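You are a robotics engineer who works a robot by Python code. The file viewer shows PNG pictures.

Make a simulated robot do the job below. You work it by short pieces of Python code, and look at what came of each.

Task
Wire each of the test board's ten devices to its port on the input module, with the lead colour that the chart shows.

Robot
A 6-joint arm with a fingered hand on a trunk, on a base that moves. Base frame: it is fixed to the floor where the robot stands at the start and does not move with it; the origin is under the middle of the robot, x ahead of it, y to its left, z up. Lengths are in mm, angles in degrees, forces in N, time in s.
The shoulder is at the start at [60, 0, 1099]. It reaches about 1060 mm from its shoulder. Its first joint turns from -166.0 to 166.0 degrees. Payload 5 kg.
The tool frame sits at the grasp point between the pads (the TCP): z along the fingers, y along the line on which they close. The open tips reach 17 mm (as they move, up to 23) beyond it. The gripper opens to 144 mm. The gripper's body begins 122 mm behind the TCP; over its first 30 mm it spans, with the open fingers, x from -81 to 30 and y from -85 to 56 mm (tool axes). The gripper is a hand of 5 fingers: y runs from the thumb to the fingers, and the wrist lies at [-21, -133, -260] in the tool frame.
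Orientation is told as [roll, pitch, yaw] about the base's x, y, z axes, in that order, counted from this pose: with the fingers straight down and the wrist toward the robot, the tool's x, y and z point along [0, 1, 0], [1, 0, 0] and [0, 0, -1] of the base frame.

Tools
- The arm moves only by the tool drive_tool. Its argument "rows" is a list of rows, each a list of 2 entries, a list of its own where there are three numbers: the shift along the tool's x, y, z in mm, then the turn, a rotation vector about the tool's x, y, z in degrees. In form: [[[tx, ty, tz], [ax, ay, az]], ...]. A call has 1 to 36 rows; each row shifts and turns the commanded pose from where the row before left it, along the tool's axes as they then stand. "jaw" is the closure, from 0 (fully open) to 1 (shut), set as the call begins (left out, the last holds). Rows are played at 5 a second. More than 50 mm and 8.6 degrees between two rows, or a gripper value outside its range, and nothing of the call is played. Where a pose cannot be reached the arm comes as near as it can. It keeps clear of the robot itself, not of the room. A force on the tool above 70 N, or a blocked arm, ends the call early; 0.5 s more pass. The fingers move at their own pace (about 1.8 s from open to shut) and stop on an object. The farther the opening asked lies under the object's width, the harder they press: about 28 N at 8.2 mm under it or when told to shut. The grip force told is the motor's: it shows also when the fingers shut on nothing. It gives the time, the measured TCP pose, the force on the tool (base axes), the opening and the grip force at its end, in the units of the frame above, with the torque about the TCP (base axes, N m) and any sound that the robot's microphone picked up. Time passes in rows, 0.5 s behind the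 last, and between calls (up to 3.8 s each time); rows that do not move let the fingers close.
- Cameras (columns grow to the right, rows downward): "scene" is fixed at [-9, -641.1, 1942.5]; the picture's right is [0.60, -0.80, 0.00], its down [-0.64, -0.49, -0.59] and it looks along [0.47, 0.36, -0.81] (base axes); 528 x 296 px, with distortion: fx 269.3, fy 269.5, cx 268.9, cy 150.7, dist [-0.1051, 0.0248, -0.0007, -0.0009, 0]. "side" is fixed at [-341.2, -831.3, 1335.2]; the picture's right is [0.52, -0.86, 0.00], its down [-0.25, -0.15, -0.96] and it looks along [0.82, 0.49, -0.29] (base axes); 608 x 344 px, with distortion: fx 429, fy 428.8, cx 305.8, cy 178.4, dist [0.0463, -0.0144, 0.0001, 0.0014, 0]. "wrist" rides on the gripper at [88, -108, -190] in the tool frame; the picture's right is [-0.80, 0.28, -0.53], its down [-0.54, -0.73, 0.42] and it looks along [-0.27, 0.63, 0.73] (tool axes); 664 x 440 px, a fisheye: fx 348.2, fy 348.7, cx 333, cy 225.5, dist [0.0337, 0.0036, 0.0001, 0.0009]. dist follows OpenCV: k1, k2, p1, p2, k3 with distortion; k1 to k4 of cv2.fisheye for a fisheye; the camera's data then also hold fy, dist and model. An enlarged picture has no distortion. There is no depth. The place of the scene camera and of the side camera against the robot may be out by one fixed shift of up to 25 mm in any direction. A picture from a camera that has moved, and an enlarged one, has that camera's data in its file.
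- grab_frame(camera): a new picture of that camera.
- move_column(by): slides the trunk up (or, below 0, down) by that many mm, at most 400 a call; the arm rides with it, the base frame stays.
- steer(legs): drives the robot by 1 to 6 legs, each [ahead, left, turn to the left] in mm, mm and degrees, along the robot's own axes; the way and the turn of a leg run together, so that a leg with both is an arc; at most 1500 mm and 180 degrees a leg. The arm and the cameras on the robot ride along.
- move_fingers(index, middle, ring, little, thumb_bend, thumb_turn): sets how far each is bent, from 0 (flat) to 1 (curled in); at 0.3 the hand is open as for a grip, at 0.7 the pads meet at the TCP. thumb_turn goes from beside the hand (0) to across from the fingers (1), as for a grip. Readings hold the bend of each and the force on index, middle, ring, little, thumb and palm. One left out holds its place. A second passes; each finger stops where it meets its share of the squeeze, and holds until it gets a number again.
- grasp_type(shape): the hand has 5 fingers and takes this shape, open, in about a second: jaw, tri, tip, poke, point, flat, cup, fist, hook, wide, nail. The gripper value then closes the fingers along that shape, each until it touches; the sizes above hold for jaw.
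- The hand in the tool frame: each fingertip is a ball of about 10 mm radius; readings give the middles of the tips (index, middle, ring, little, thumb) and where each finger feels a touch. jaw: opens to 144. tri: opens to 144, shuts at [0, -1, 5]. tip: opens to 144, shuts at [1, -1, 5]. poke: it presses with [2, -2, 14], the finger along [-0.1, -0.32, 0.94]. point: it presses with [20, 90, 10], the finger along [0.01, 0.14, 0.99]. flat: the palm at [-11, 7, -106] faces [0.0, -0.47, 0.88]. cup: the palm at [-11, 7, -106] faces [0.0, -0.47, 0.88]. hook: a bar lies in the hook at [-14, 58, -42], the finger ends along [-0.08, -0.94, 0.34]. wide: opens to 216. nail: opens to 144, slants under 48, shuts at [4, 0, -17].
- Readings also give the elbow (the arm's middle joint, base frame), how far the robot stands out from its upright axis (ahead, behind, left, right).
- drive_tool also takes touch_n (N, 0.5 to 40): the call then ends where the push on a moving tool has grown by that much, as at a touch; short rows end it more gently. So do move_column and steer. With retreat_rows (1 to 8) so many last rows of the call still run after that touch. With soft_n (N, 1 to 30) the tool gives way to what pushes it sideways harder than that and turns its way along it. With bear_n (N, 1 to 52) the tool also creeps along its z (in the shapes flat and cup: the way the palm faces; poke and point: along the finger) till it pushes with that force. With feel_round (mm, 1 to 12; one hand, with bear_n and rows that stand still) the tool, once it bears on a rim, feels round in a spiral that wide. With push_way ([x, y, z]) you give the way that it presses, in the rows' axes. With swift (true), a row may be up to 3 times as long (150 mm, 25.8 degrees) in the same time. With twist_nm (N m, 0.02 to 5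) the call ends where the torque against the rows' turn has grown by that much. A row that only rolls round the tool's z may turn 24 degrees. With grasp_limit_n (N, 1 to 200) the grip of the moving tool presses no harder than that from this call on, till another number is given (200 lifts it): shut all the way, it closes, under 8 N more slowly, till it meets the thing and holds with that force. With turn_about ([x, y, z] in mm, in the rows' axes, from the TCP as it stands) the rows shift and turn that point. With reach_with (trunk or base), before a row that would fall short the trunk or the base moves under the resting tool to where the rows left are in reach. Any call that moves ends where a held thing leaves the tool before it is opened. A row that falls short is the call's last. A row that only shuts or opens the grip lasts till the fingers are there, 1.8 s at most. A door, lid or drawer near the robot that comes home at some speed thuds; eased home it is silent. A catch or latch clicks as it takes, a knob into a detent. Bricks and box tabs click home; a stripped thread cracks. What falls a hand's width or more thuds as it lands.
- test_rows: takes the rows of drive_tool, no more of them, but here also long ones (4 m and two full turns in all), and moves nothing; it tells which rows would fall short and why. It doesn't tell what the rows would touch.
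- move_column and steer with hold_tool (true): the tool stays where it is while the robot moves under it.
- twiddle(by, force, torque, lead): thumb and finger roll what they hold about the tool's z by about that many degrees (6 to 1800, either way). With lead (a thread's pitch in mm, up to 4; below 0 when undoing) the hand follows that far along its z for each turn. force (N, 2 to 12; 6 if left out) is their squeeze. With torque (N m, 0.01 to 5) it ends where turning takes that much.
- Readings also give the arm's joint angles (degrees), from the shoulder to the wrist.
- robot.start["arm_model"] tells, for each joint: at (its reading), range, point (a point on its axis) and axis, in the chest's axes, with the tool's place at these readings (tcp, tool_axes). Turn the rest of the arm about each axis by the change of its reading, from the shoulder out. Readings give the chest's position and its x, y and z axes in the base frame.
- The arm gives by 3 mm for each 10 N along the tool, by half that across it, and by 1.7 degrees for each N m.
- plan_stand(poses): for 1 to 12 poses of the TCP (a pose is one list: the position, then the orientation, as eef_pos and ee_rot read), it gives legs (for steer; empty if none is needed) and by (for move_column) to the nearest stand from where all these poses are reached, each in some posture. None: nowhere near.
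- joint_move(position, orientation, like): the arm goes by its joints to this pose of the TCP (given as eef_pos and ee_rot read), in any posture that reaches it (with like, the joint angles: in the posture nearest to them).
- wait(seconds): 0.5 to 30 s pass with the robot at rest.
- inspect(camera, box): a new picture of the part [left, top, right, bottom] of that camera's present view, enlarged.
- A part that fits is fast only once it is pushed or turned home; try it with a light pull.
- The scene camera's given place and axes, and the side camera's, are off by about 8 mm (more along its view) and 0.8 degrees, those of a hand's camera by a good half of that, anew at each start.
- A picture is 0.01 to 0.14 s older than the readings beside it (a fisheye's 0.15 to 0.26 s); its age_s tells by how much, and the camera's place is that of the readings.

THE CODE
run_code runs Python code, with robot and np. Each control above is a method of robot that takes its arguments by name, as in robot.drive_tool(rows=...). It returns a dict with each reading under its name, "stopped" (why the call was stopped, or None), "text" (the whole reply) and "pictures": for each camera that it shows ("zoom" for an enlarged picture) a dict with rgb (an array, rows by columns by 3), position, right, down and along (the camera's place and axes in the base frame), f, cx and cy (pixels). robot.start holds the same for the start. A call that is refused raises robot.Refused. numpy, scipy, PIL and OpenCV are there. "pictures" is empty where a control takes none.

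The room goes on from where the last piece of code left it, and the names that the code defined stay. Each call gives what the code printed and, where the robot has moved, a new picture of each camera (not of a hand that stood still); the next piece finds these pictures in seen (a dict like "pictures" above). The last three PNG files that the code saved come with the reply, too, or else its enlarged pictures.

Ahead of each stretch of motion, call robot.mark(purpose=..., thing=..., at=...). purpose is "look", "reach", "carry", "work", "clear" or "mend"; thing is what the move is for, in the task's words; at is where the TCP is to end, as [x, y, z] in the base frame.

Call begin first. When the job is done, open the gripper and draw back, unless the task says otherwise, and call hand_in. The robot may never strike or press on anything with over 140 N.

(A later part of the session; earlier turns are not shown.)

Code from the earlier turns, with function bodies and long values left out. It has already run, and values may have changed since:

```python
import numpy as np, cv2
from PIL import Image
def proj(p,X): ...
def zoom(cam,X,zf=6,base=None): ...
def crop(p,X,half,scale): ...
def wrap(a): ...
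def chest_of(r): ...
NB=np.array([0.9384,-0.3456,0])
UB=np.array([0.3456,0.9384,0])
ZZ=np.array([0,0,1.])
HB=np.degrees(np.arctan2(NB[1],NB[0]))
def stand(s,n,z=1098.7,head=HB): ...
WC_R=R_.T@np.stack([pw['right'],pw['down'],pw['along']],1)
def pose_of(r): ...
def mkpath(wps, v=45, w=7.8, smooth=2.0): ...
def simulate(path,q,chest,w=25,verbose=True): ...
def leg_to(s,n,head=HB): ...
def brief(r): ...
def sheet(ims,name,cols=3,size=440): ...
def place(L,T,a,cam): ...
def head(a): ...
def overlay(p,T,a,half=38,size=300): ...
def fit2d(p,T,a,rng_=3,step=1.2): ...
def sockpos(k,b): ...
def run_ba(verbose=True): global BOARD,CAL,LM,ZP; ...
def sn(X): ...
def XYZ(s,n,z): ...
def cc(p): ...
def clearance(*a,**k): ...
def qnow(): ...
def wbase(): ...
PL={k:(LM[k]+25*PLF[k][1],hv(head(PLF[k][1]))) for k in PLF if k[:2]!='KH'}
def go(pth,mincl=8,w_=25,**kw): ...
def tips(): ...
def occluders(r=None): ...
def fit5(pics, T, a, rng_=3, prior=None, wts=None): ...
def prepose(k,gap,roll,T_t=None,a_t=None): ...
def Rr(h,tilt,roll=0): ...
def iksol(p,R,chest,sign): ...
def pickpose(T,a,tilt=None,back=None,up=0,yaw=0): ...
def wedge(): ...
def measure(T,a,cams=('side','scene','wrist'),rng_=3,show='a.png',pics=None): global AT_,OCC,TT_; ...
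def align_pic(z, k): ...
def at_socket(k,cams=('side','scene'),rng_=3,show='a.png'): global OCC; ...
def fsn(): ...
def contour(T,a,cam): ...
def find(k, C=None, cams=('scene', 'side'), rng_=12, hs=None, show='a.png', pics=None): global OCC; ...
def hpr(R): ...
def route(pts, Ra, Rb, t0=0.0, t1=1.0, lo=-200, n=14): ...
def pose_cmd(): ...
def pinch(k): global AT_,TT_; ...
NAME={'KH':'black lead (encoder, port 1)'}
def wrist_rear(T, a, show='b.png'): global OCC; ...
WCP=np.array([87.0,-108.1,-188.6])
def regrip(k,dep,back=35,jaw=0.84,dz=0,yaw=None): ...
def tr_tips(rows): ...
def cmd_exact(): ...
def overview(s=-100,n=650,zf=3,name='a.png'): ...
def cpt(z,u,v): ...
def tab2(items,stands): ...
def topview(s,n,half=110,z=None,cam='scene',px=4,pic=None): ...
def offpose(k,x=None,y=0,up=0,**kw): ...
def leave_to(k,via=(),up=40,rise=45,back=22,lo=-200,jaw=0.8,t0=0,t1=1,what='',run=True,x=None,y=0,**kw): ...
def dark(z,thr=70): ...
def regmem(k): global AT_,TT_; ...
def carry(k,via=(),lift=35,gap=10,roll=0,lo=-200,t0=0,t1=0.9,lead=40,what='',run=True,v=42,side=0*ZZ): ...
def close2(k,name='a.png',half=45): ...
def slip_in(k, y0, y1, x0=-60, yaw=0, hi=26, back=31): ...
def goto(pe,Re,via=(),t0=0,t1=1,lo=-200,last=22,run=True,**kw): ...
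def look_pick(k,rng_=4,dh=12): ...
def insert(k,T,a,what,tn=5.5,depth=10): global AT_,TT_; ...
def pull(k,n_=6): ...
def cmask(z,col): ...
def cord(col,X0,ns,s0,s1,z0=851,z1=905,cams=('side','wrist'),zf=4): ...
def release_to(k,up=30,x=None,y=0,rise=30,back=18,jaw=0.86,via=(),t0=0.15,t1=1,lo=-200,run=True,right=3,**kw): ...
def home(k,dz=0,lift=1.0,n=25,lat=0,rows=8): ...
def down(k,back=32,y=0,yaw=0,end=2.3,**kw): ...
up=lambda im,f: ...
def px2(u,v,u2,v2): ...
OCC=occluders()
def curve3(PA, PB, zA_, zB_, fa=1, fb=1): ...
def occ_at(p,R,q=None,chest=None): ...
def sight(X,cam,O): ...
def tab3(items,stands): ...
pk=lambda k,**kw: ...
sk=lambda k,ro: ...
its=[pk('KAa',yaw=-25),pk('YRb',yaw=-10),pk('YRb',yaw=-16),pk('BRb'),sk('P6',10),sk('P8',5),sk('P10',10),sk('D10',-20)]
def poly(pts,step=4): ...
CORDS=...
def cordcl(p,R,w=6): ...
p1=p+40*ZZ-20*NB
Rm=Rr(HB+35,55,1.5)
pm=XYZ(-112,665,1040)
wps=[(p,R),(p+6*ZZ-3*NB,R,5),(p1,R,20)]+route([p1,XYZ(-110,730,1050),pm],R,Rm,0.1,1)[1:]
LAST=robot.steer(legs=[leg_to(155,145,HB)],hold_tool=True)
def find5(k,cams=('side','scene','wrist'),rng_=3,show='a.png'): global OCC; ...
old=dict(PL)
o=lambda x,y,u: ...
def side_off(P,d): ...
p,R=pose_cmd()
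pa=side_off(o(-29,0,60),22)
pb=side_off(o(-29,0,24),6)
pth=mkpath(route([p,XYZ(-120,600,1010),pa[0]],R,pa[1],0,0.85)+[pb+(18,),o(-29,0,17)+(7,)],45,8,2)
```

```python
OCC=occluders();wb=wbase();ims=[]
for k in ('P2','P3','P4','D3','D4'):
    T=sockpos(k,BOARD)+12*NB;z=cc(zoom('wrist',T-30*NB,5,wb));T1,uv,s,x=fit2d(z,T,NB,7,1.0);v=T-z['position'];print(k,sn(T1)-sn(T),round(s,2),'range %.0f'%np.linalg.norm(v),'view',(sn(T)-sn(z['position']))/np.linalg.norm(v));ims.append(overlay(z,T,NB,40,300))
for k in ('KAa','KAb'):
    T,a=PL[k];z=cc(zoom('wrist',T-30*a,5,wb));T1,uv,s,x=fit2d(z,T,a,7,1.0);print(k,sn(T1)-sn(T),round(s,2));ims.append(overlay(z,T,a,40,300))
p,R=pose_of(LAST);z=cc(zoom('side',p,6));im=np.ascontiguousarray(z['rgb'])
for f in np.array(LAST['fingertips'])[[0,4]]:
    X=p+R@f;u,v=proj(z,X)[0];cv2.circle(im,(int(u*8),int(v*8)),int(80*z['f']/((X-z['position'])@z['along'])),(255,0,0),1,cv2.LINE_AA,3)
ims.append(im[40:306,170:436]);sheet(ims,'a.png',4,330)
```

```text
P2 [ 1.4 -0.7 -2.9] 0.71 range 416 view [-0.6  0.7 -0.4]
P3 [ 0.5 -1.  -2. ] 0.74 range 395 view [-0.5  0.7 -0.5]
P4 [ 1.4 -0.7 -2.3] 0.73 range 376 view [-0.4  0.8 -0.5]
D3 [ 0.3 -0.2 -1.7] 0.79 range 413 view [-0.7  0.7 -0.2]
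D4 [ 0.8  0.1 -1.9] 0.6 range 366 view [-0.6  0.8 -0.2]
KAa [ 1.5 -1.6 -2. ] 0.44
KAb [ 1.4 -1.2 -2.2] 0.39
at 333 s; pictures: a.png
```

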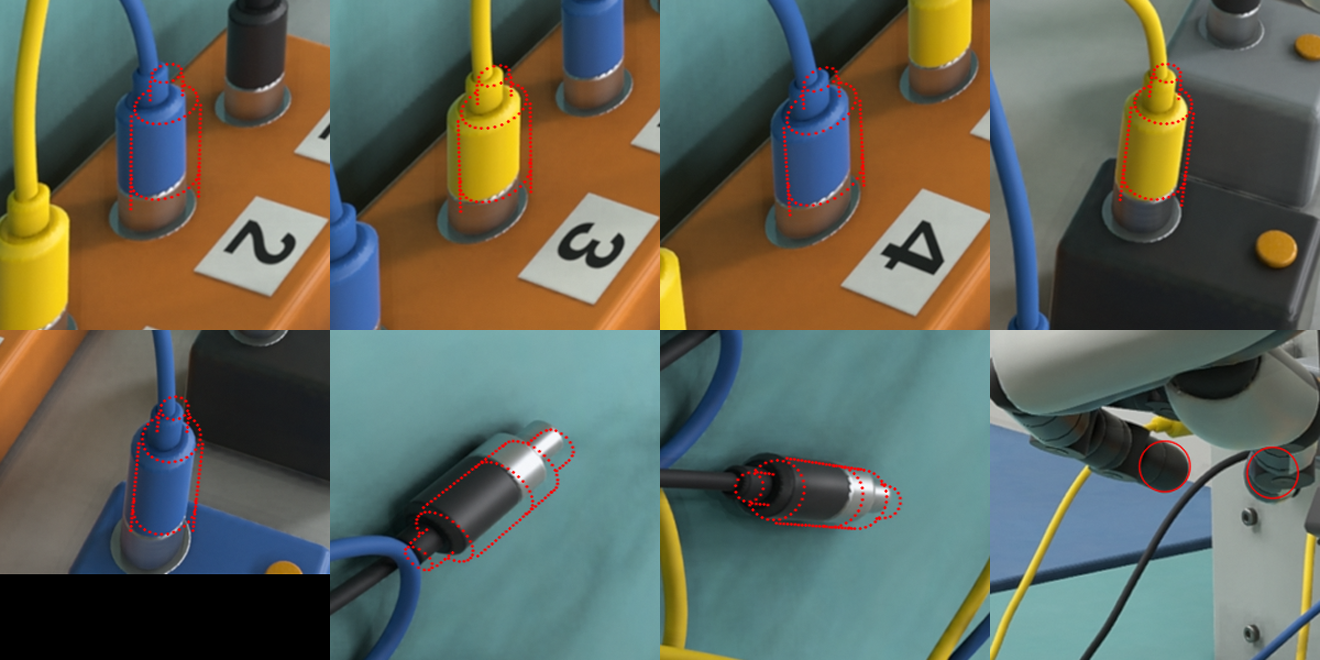

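```python
def cw(z):
    q=cc(z);q['cx']=q['cx']-0.007*q['f'];return q
go(pth,w_=14)
p,R=pose_cmd();go(mkpath([(p,R),o(-29,0,7)+(6,),o(-29,0,2.6)+(3,)],45,8,1),touch_n=5,w_=14);tips()
T,a=PL['KAa'];OCC=occluders();wb=wbase()
zz=[cc(zoom('side',T-25*a,6)),cw(zoom('wrist',T-30*a,3,wb)),cc(zoom('scene',T-25*a,6))]
sheet([overlay(z,T,a,70,500) for z in zz],'a.png',3,500)
```

```text
rows 14 ik True q end [  -8.3   50.2   98.5 -100.8 -100.4   -9.4] limit margin 13 (J3) min|J5| 69 max step 6 clear 31 devices #24
t 336.5 stopped None | sn [-130.7  607.7  879.2] rpy [-55.0, -1.6, 159.9] | F [-0.4, -0.2, 0.0] M [0.0, -0.03, 0.0] | w 24.2 grip 0.0 ff [0.0, 0.1, 0.0, 0.1, 0.0, 0.0] | q [  -8.    50.2   98.6 -100.9 -100.5   -9.4]
   err [ 1.4 -0.2 -0.2] 0.18
rows 5 ik True q end [  -8.1   52.1   97.6 -101.3  -99.4  -10.7] limit margin 48 (J3) min|J5| 99 max step 1 clear 28 table #25
t 338.0 stopped None | sn [-132.9  608.   864.8] rpy [-55.0, -1.6, 159.9] | F [-0.1, 0.7, 0.1] M [0.0, 0.0, 0.01] | w 24.2 grip 0.1 ff [0.1, 0.0, 0.0, 0.0, 0.8, 0.0] | q [  -8.1   52.1   97.7 -101.1  -99.5  -10.6]
   err [-0.8  0.  -0.2] 0.18
   touch [None, None, None, None, [5.1, -27.8, 18.8]]
   tips [ 0.7 21.3  5.1] [ -0.2 -23.1   5.1] height [12.  11.5]
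at 338 s; pictures: scene, wrist, side, a.png
```

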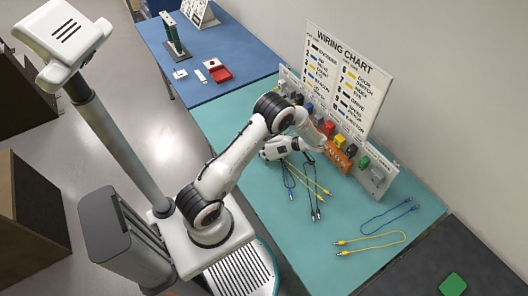

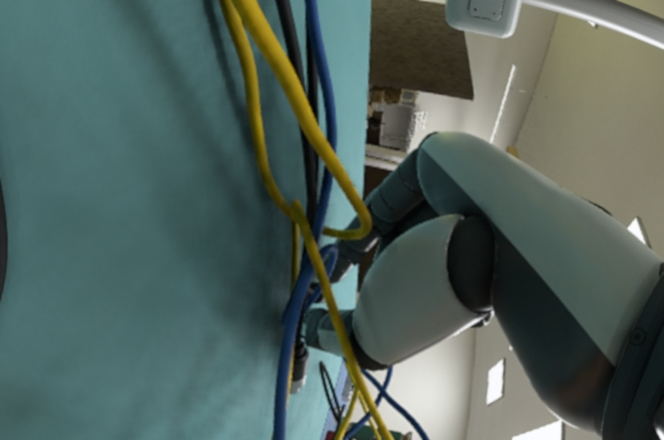

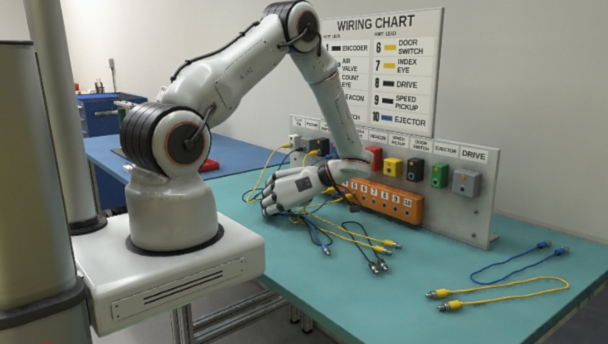

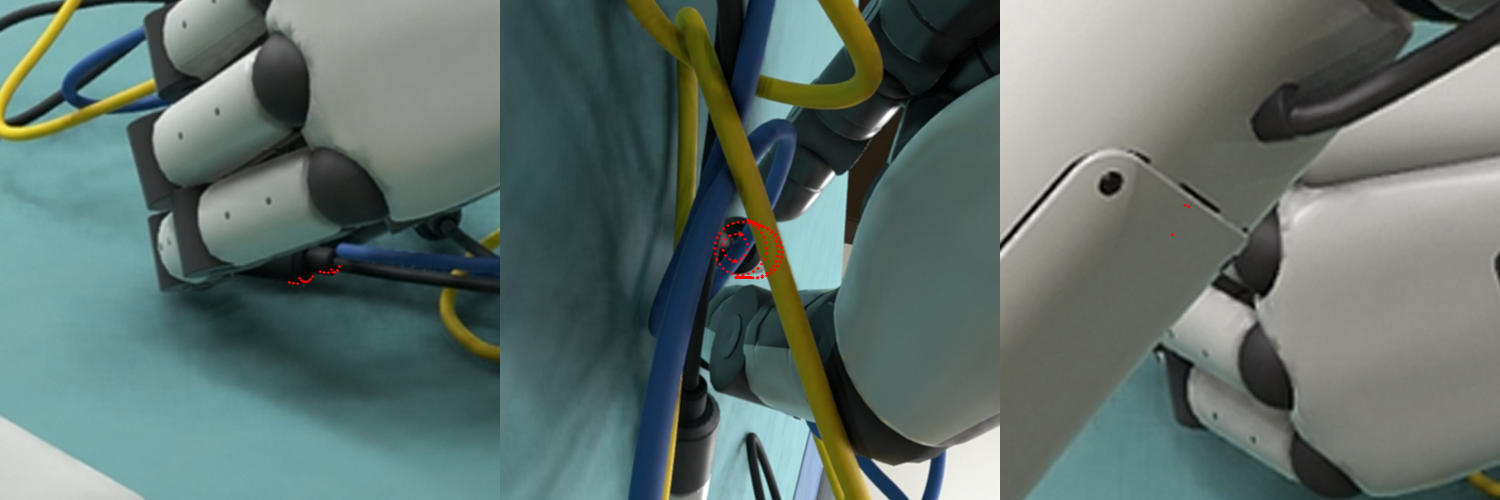

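```python
ok=pinch('KAa');print(ok)
T,a=PL['KAa'];OCC=occluders();wb=wbase()
zz=[cc(zoom('side',T-25*a,6)),cw(zoom('wrist',T-30*a,5,wb))]
sheet([overlay(z,T,a,60,600) for z in zz],'a.png',2,600)
```

```text
t 340.4 stopped None | sn [-132.5  609.   863. ] rpy [-55.2, -1.7, 160.0] | F [0.3, 0.4, 10.6] M [0.12, 0.12, 0.03] | w 8.1 grip 5.1 ff [13.0, 0.0, 0.1, 0.1, 6.1, 0.0] | q [  -8.    52.4   97.3 -101.   -99.8  -10.6]
   touch [[2.9, 13.2, 13.9], None, None, None, [2.4, -7.5, 3.3]]
   tips [ 1.  14.7  5.7] [ -1.1 -16.1   3.6] height [ 9.5 11.5]
   touch-tip [ 1.9 -1.5  8.2] [ 3.5  8.6 -0.3] tips apart 30.9
True
at 340 s; pictures: scene, wrist, side, a.png
```

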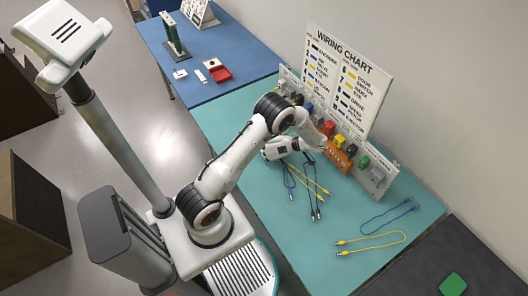

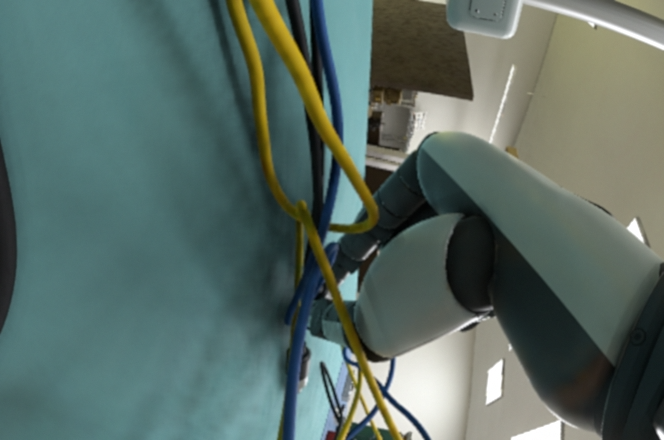

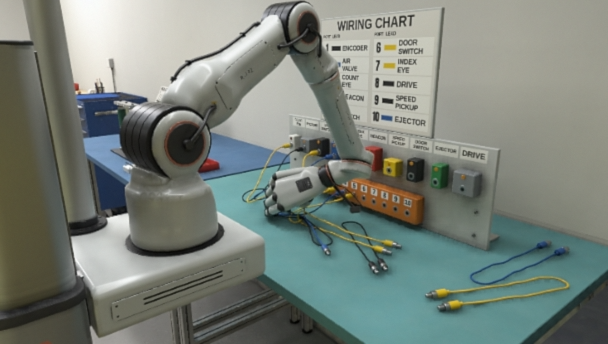

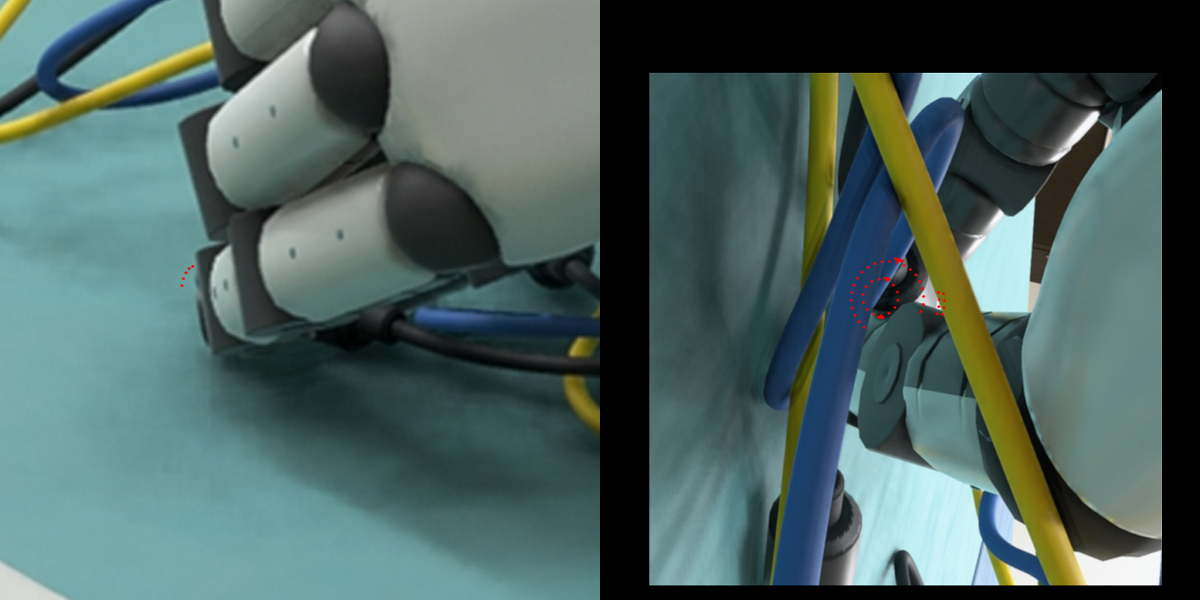

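```python
TT_,AT_=np.array([-12.5,0,31.]),np.array([-np.cos(np.radians(55)),0,np.sin(np.radians(55))])
robot.mark(purpose='carry',thing=NAME['KA']+' plug, out of the knot and to port 9',at=prepose('P9',-12,0)[0].round().tolist())
p,R=pose_cmd();R2=Rr(HB+96,55,1.5)
pth=mkpath([(p,R),(p+9*ZZ-2*NB,R,6),(XYZ(-152,582,880),R,12),(XYZ(-205,530,905),R2,20),(XYZ(-285,470,925),R2,24)],30,7,2)
for p_,R_ in pth[::2]: print(sn(p_).round(),{k:v[0] for k,v in cordcl(p_,R_,0).items()},round(clearance(p_,R_,None,None,12,True)[0]))
go(pth,w_=12,grasp_limit_n=14);wedge();print(fsn())
overview(-90,580,4)
```

```text
[-132.  609.  858.] {'YMup': -6, 'BMa': -2, 'YX': 4, 'BLup': 68, 'KAb': -4} 19
[-133.  607.  863.] {'YMup': -1, 'BMa': 1, 'YX': 7, 'BLup': 66, 'KAb': 2} 25
[-141.  595.  873.] {'YMup': 15, 'BMa': 10, 'YX': 15, 'BLup': 58, 'KAb': 17} 34
[-158.  576.  883.] {'YMup': 35, 'BMa': 25, 'YX': 33, 'BLup': 50, 'KAb': 37} 44
[-184.  551.  895.] {'YMup': 60, 'BMa': 50, 'YX': 41, 'BLup': 49, 'KAb': 63} 57
[-212.  525.  906.] {'YMup': 54, 'BMa': 54, 'YX': 40, 'BLup': 62, 'KAb': 61} 69
[-248.  498.  916.] {'YMup': 57, 'BMa': 63, 'YX': 48, 'BLup': 81, 'KAb': 63} 78
[-280.  474.  924.] {'YMup': 75, 'BMa': 76, 'YX': 75, 'BLup': 102, 'KAb': 81} 86
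rows 15 ik True q end [-30.2  39.2 111.5 -92.  -90.3 -10.6] limit margin 36 (J3) min|J5| 90 max step 3 clear 19 table #25
t 343.8 stopped None | sn [-285.6  469.2  927.8] rpy [-54.6, -1.2, 166.5] | F [0.4, -0.6, 0.3] M [-0.02, 0.03, 0.03] | w 6.2 grip 14.2 ff [13.5, 0.1, 0.1, 0.0, 13.5, 0.0] | q [-30.5  38.4 111.7 -92.4 -90.2 -10. ]
   err [-0.6 -0.8  2.8] 0.57
   touch [[2.6, 8.7, 7.9], None, None, None, [3.6, -7.6, 5.6]]
   touch-tip [-0.6 -5.6  0.2] [3.4 7.6 1.2] tips apart 29.8
[0.4 0.6 0.3]
at 344 s; pictures: scene, wrist, side, a.png
```

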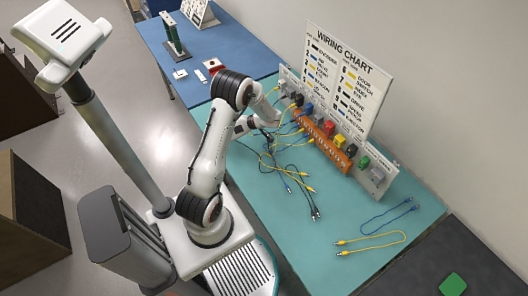

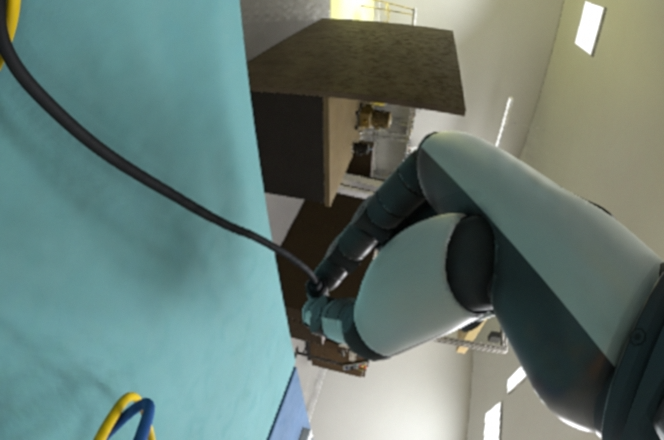

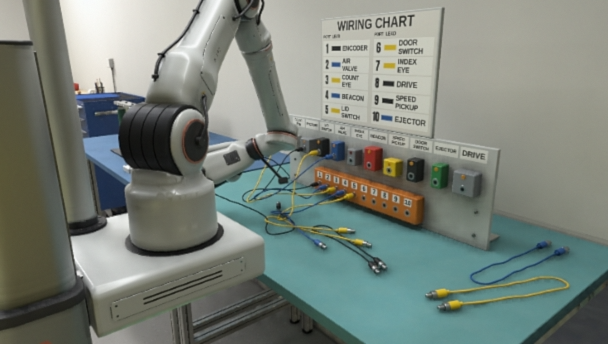

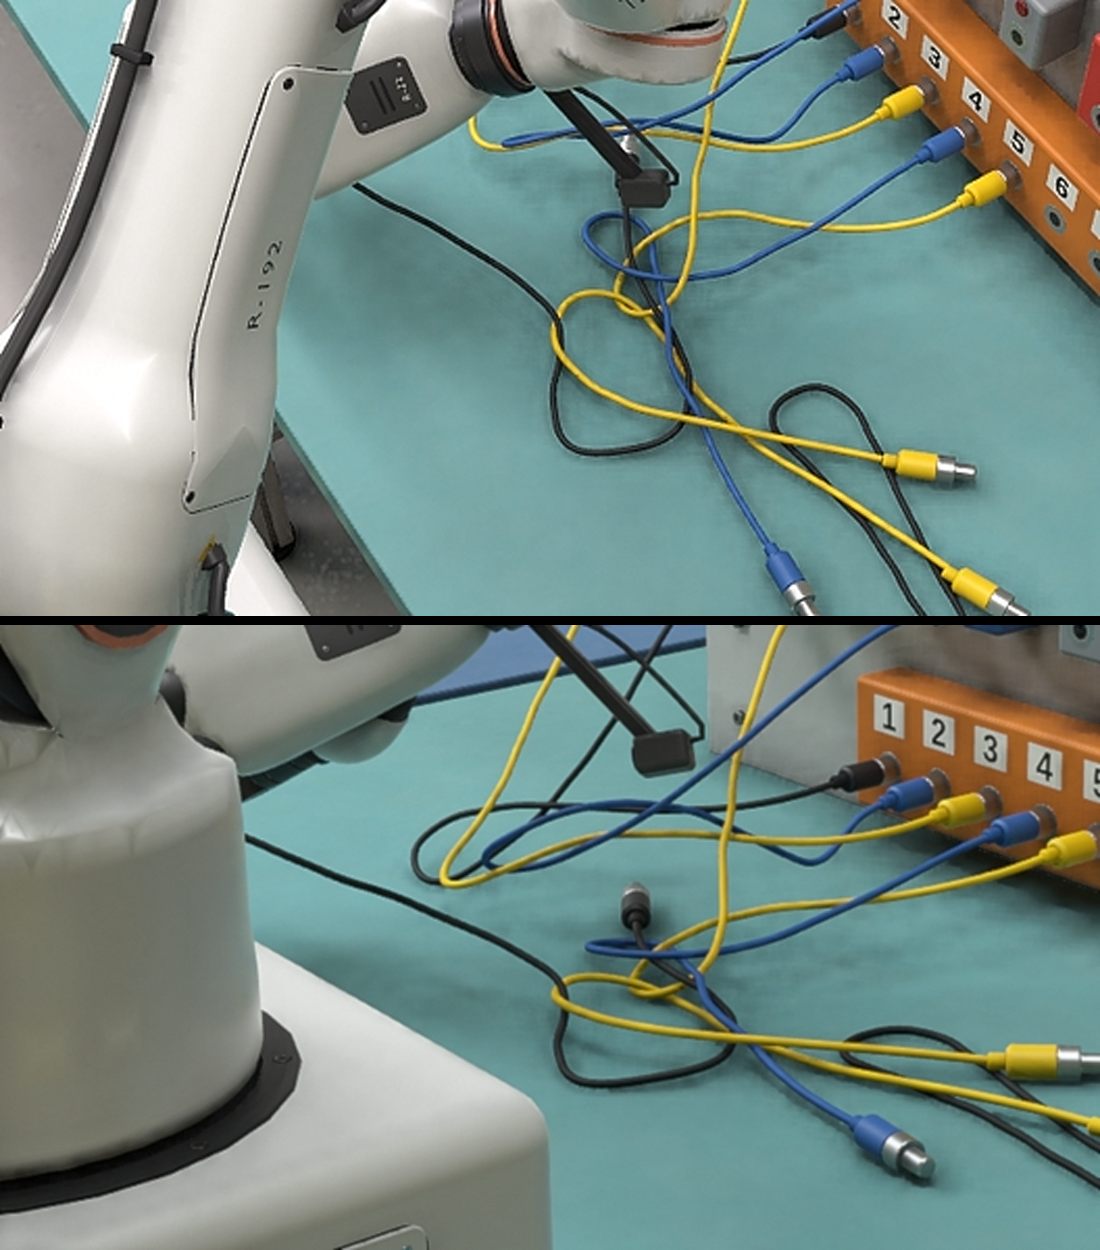

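```python
p,R=pose_cmd();R2=Rr(HB+100,55,1.5)
pth=mkpath([(p,R),(XYZ(-440,425,925),R2,20)],30,7,2)
go(pth,w_=12,touch_n=4);wedge();print(fsn())
overview(-90,580,4)
```

```text
rows 11 ik True q end [-46.6  47.5  94.7 -85.9 -86.9  -1.1] limit margin 36 (J3) min|J5| 87 max step 2 clear 88 table #25
t 351.0 stopped None | sn [-440.3  426.   925.9] rpy [-55.2, -1.4, 170.2] | F [-0.4, 0.0, 0.0] M [-0.01, -0.02, 0.01] | w 6.2 grip 13.9 ff [13.8, 0.0, 0.1, 0.1, 13.8, 0.0] | q [-46.5  47.   95.2 -85.8 -87.   -1.3]
   err [-0.3  1.   0.9] 0.23
   touch [[1.8, 8.4, 8.1], None, None, None, [1.8, -6.6, 4.5]]
   touch-tip [ 1.2 -6.   2.3] [2.4 8.7 1.1] tips apart 29.8
[ 0.1 -0.4  0. ]
at 351 s; pictures: scene, wrist, side, a.png
```

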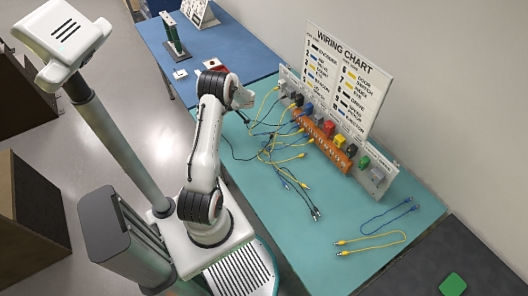

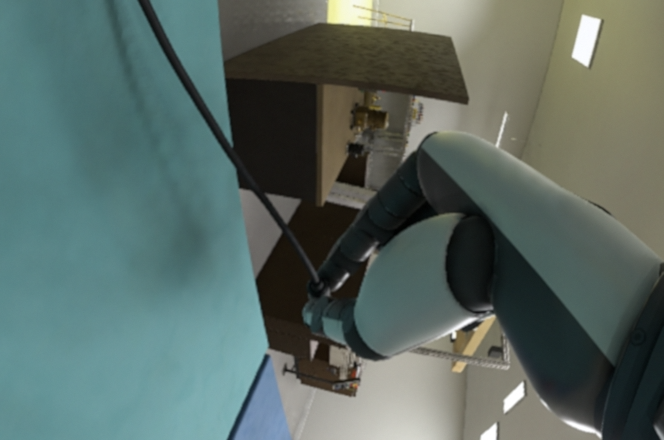

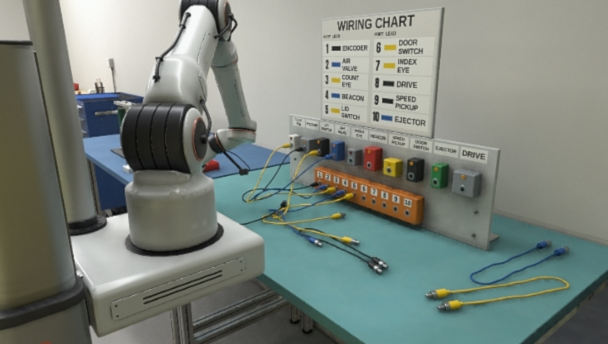

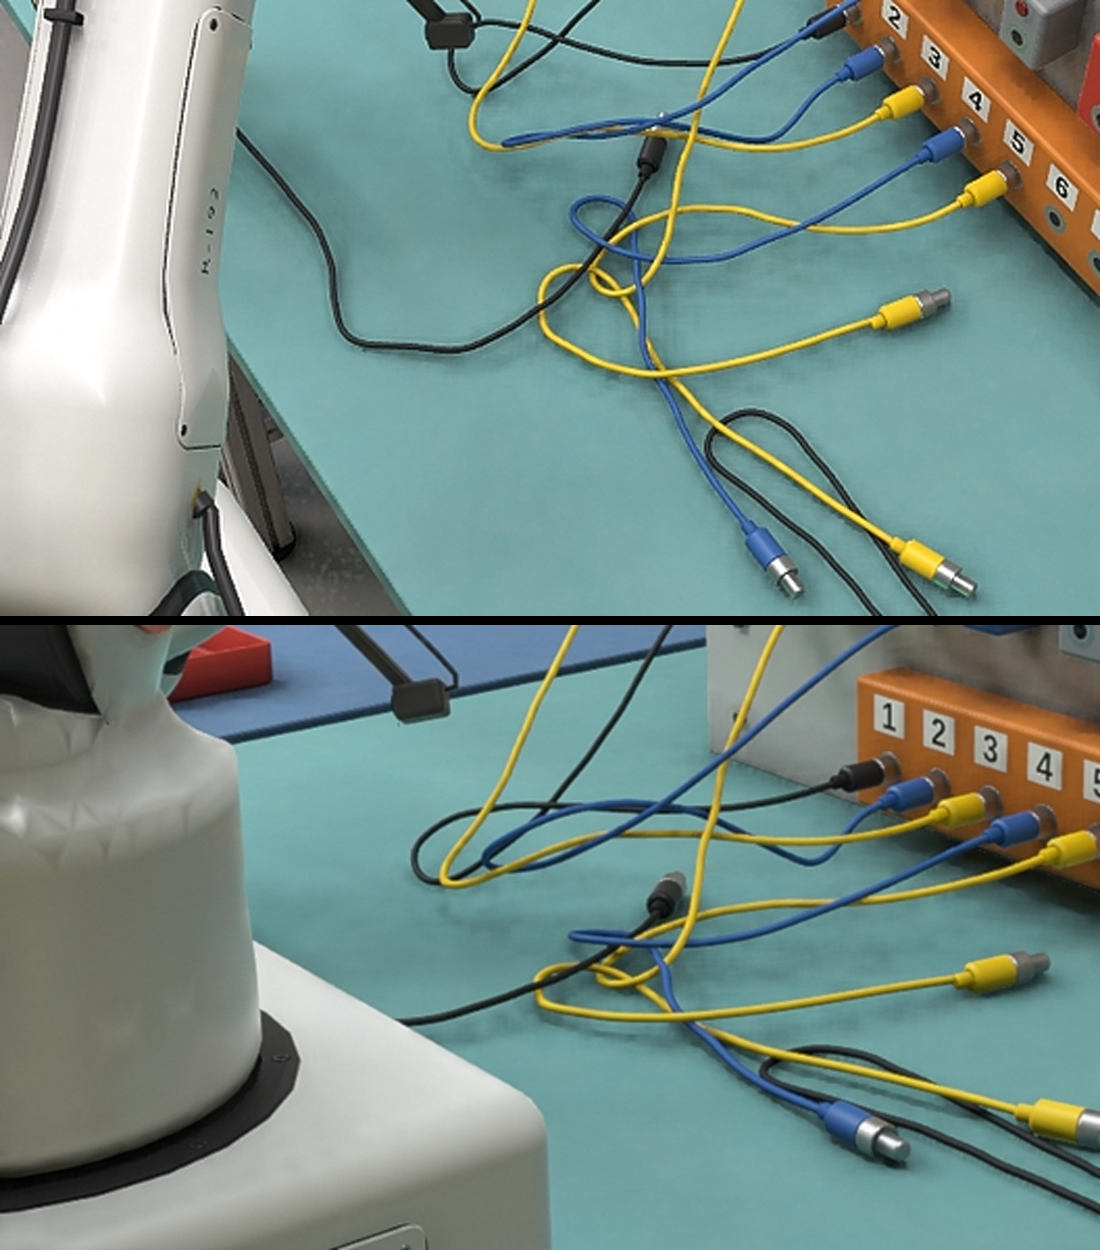

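```python
p,R=pose_cmd();pe,Re=prepose('P9',12,-5)
W=[(p,R),(XYZ(-330,440,985),Rr(HB+97,55,1)),(XYZ(-150,480,1000),Rr(HB+85,55,0)),(XYZ(20,580,985),Rr(HB+55,55,-2)),(XYZ(115,690,945),Rr(HB+18,55,-4)),(pe-40*NB+8*ZZ,Re),(pe,Re,18)]
pth=mkpath(W,42,7,2);inf=simulate(pth,qnow(),chest_of(LAST),12)
print(inf['Q'][::3].round())
go(pth,w_=12);wedge()
T,a=at_socket('P9',rng_=4.5)
im,tp=topview(60,620,260,px=2);Image.fromarray(im).save('b.png')
```

```text
rows 25 ik True q end [ 16.5  32.4 128.4 -52.8 -59.1 -34.8] limit margin 11 (J3) min|J5| 59 max step 9 clear 52 devices #8
[[-46.  47.  95. -86. -87.  -1.]
 [-40.  37. 107. -88. -89.  -3.]
 [-28.  25. 122. -92. -91.  -7.]
 [-10.  19. 131. -97. -93. -11.]
 [  9.  18. 134. -98. -91. -15.]
 [ 21.  20. 134. -93. -84. -18.]
 [ 24.  22. 136. -81. -74. -24.]
 [ 20.  27. 136. -59. -63. -34.]
 [ 17.  32. 129. -53. -59. -35.]]
rows 25 ik True q end [ 16.5  32.4 128.4 -52.8 -59.1 -34.8] limit margin 11 (J3) min|J5| 59 max step 9 clear 52 devices #8
t 360.3 stopped None | sn [142.5 784.5 900.8] rpy [-54.7, 5.1, 70.3] | F [0.0, -0.3, -0.3] M [-0.03, 0.02, 0.04] | w 6.2 grip 13.9 ff [13.0, 0.1, 0.0, 0.0, 13.0, 0.0] | q [ 16.5  32.3 128.6 -53.1 -58.9 -34.7]
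   err [ 3.1 -2.4 -1.6] 0.32
   touch [[2.4, 7.0, 7.5], None, None, None, [1.2, -6.6, 5.2]]
   touch-tip [ 1.8 -7.4  1.7] [2.3 7.5 1.4] tips apart 28.6
   sockets side [('P9', [0.0, -0.1], 0.94), ('P10', [0.0, -0.0], 0.97)]
   sockets scene [('P8', [-0.4, 0.2], 0.83), ('P9', [0.3, 0.8], 0.81), ('P10', [-0.3, 0.0], 0.82), ('D7', [-0.1, 0.2], 0.84), ('D8', [0.0, 0.2], 0.52)]
   in hand: tip [-13.9   4.2  29.5] tilt 54.3 yaw 7.2 pinch 28.3 behind tip, axis off pinch [2.8 0.5 1.9] [0.27, 0.62] [38, 54]
   tip minus socket (s,n,z) [ -1.2 -14.9  -0.2] axis: right -7.2 up -0.3 deg
at 361 s; pictures: scene, wrist, side, a.png, b.png
```

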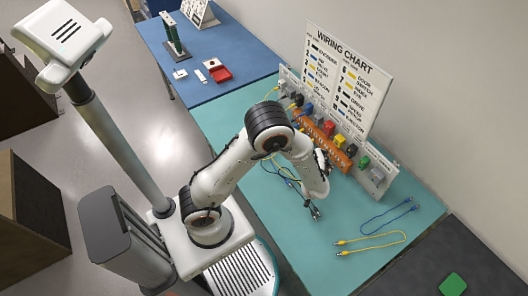

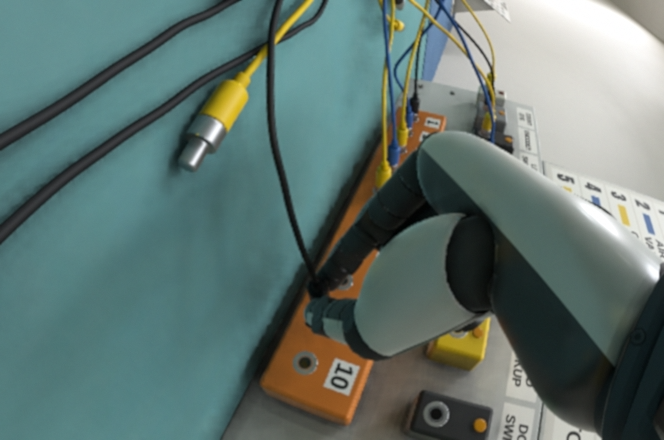

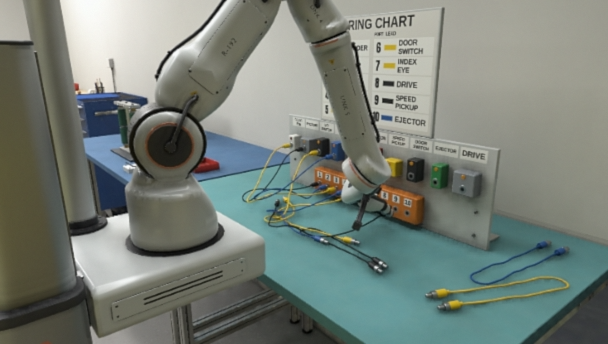

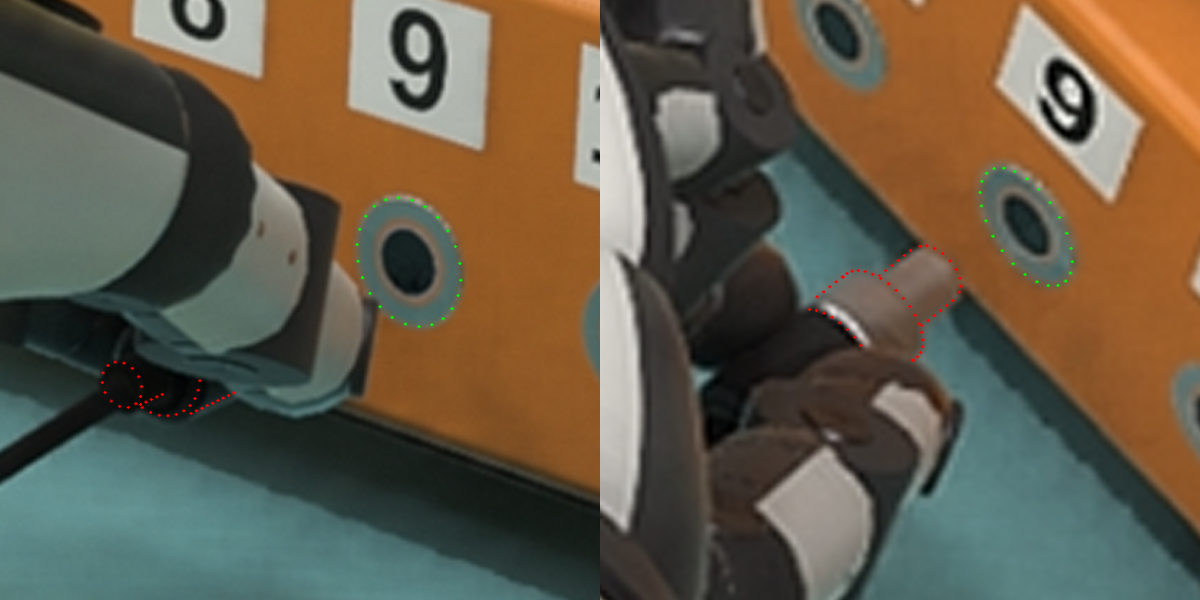

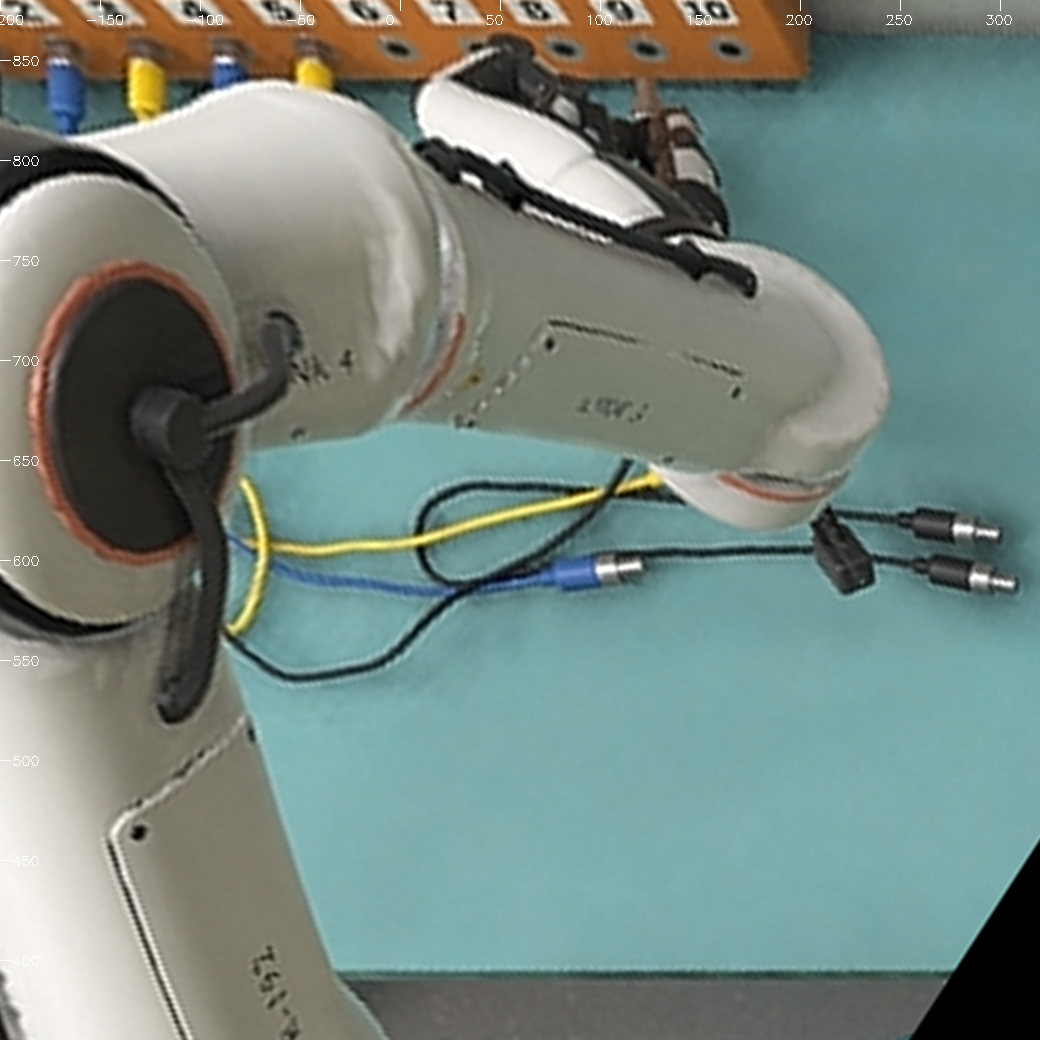

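```python
def at_socket(k,cams=('side','scene','wrist'),rng_=3,show='a.png'):
    global OCC
    p,R=pose_of(LAST);OCC=occluders();X=sockpos(k,BOARD);pics=[]
    for c in cams:
        if c=='wrist':
            wb=wbase();z=cw(zoom('wrist',p+R@[0,0,-5],6,wb))
            M=np.stack([wb['right'],wb['down'],wb['along']],1);Rc=M@WC_R.T;pc=wb['position']-Rc@WCP;D=R@Rc.T   # bring it to the pose of the readings
            z['position']=p+D@(z['position']-pc)
            for key in ('right','down','along'): z[key]=D@z[key]
            pics.append(z)
        else: pics.append(align_pic(cc(zoom(c,X-12*NB,6)),k))
    T,a=measure(p+R@TT_,R@AT_,rng_=rng_,show=None,pics=pics)
    d=sn(T)-sn(X);print('   tip minus socket (s,n,z)',d,'axis: right %.1f up %.1f deg'%(-np.degrees(a@UB),np.degrees(a[2])))
    ims=[]
    for cn,z in zip(cams,pics):
        s=z['f']/((T-z['position'])@z['along']);c=crop(z,T-(30 if cn=='wrist' else 16)*a,42*s,500/(84*s));im=np.ascontiguousarray(c['rgb']);cam=z['position']
        t=np.linspace(0,2*np.pi,24,endpoint=False)
        for P,col in ((place(contour(T,a,cam),T,a,cam)[0],(255,0,0)),(X+9.3*(np.cos(t)[:,None]*UB+np.sin(t)[:,None]*ZZ),(0,255,0))):
            for u,v in proj(c,P): cv2.circle(im,(int(round(u*8)),int(round(v*8))),7,col,-1,cv2.LINE_AA,3)
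        ims.append(im)
    if show: sheet(ims,show,len(ims),500)
    return T,a
T0,a0=T,a
T,a=at_socket('P9',rng_=1.5)
Tb,ab=at_socket('P9',cams=('scene','wrist'),rng_=1.5,show=None)
```

```text
sockets side [('P9', [0.0, -0.1], 0.94), ('P10', [0.0, -0.0], 0.96)]
   sockets scene [('P8', [-0.4, 0.2], 0.83), ('P9', [-0.2, 0.2], 0.82), ('P10', [-0.3, 0.1], 0.82), ('D7', [-0.1, 0.2], 0.85), ('D8', [0.1, 0.3], 0.51)]
   in hand: tip [-11.8   5.5  31.5] tilt 58.6 yaw 9.5 pinch 29.2 behind tip, axis off pinch [3.5 0.5 2.1] [0.22, 0.63, 0.49] [36, 51, 95]
   tip minus socket (s,n,z) [ -2.3 -14.6  -3.1] axis: right -9.2 up -4.6 deg
   sockets scene [('P8', [-0.4, 0.2], 0.82), ('P9', [0.2, 0.7], 0.82), ('P10', [-0.4, 0.1], 0.82), ('D7', [-0.1, 0.2], 0.85), ('D8', [0.0, 0.3], 0.51)]
   in hand: tip [-11.1   6.2  31.8] tilt 59.6 yaw 10.5 pinch 29.4 behind tip, axis off pinch [3.8 0.7 2.1] [0.61, 0.47] [50, 98]
   tip minus socket (s,n,z) [ -2.9 -14.6  -3.9] axis: right -10.0 up -5.7 deg
at 361 s; pictures: a.png
```

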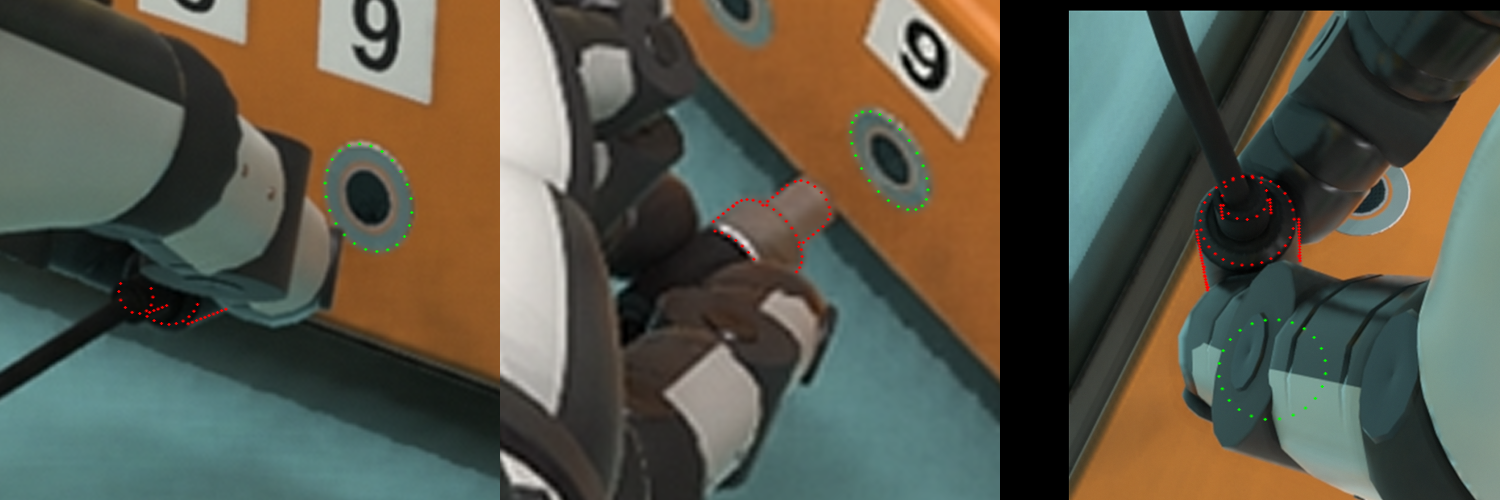

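```python
def wpic(zf=6):
    p,R=pose_of(LAST);wb=wbase();z=cw(zoom('wrist',p+R@[0,0,-5],zf,wb))
    M=np.stack([wb['right'],wb['down'],wb['along']],1);Rc=M@WC_R.T;pc=wb['position']-Rc@WCP;D=R@Rc.T
    z['position']=p+D@(z['position']-pc)
    for key in ('right','down','along'): z[key]=D@z[key]
    return z
def gam(z,g=0.5):
    q=dict(z);q['rgb']=(255*(z['rgb']/255.)**g).astype(np.uint8);return q
def ov2(z,hyps,C,half=16,size=640):
    s=z['f']/((C-z['position'])@z['along']);c=crop(z,C,half*s,size/(2*half*s));im=np.ascontiguousarray(c['rgb'])
    for (T,a),col in zip(hyps,((255,0,0),(0,255,0),(255,255,0))):
        for u,v in proj(c,place(contour(T,a,z['position']),T,a,z['position'])[0]): cv2.circle(im,(int(round(u*8)),int(round(v*8))),8,col,-1,cv2.LINE_AA,3)
    return im
OCC=occluders();zw=gam(wpic());zs_=gam(align_pic(cc(zoom('side',T-30*a,6)),'P9'))
sheet([ov2(zw,[(T0,a0),(T,a)],T-38*a),ov2(zs_,[(T0,a0),(T,a)],T-36*a,26)],'a.png',2,700)
```

```text
sockets side [('P9', [0.2, -0.2], 0.95), ('P10', [0.1, -0.1], 0.96)]
at 361 s; pictures: a.png
```

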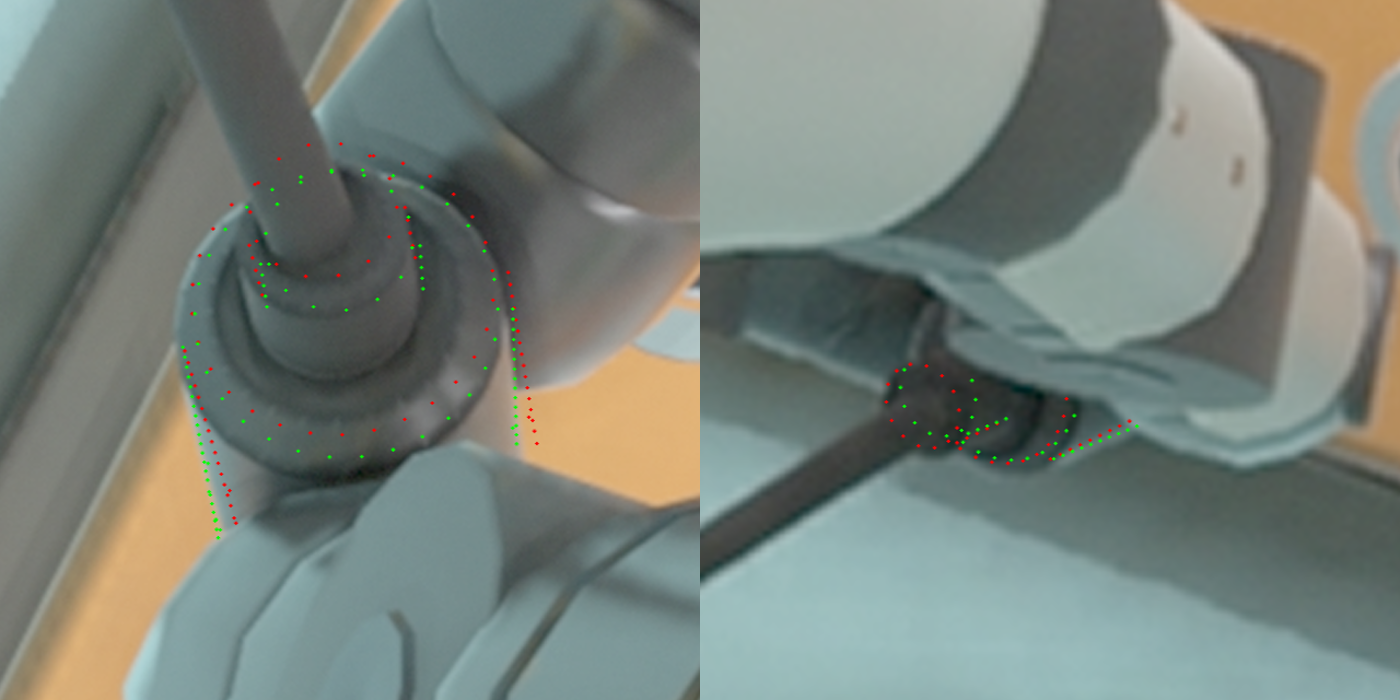

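```python
def at_socket(k,cams=('side','scene','wrist'),rng_=3,show='a.png'):
    global OCC
    p,R=pose_of(LAST);OCC=occluders();X=sockpos(k,BOARD)
    pics=[gam(wpic(),0.6) if c=='wrist' else gam(align_pic(cc(zoom(c,X-12*NB,6)),k),0.7) for c in cams]
    T,a=measure(p+R@TT_,R@AT_,rng_=rng_,show=None,pics=pics)
    d=sn(T)-sn(X);print('   tip minus socket (s,n,z)',d,'axis: right %.1f up %.1f deg'%(-np.degrees(a@UB),np.degrees(a[2])))
    ims=[]
    for cn,z in zip(cams,pics):
        if cn=='wrist': ims.append(ov2(z,[(T,a)],T-36*a,20,500));continue
        s=z['f']/((T-z['position'])@z['along']);c=crop(z,T-16*a,40*s,500/(80*s));im=np.ascontiguousarray(c['rgb']);cam=z['position']
        t=np.linspace(0,2*np.pi,24,endpoint=False)
        for P,col in ((place(contour(T,a,cam),T,a,cam)[0],(255,0,0)),(X+9.3*(np.cos(t)[:,None]*UB+np.sin(t)[:,None]*ZZ),(0,255,0))):
            for u,v in proj(c,P): cv2.circle(im,(int(round(u*8)),int(round(v*8))),7,col,-1,cv2.LINE_AA,3)
        ims.append(im)
    if show: sheet(ims,show,len(ims),500)
    return T,a
Tm=(T0+T)/2;am=(a0*1.2+a*0.8);am/=np.linalg.norm(am);p,R=pose_of(LAST);TT_,AT_=R.T@(Tm-p),R.T@am
T2,a2=at_socket('P9',rng_=0,show='b.png')
insert('P9',Tm,am,NAME['KA']+' plug into port 9',tn=6)
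```

```text
sockets side [('P9', [0.0, -0.1], 0.94), ('P10', [0.0, -0.0], 0.96)]
   sockets scene [('P8', [-0.4, 0.2], 0.83), ('P9', [0.3, 0.8], 0.81), ('P10', [-0.3, 0.1], 0.82), ('D7', [-0.2, 0.2], 0.85), ('D8', [0.0, 0.2], 0.51)]
   in hand: tip [-12.2   5.1  31. ] tilt 57.5 yaw 8.8 pinch 29.0 behind tip, axis off pinch [3.4 0.5 2.1] [0.24, 0.54, 0.43] [34, 51, 93]
   tip minus socket (s,n,z) [ -1.9 -14.6  -2.5] axis: right -8.5 up -3.5 deg
rows 13 ik True q end [ 11.9  33.1 129.2 -37.6 -57.1 -41.4] limit margin 15 (J3) min|J5| 57 max step 4 clear 26 devices #8
t 364.3 stopped stopped in row 13: the force on the tool changed by as much as was asked; the commanded pose now lies on the row's line, as far along as the tool got | sn [138.  805.1 901. ] rpy [-56.7, 4.8, 61.8] | F [-1.2, 0.4, 0.9] M [0.03, -0.05, -0.01] | w 6.3 grip 14.0 ff [13.8, 0.0, 0.1, 0.1, 13.7, 0.0] | q [ 11.8  32.7 129.9 -37.  -57.5 -41.5]
   err [-1.6 -3.1 -0.3] 0.35
   touch [[1.1, 6.9, 6.8], None, None, None, [1.1, -7.0, 5.7]]
   tip by the readings [-1.5  6.4 -0.3]
   touch-tip [ 0.5 -7.5  1. ] [2.4 7.3 2.1] tips apart 28.8
   F [ 0.  -1.3  0.9]
at 364 s; pictures: scene, wrist, side, b.png, a.png
```

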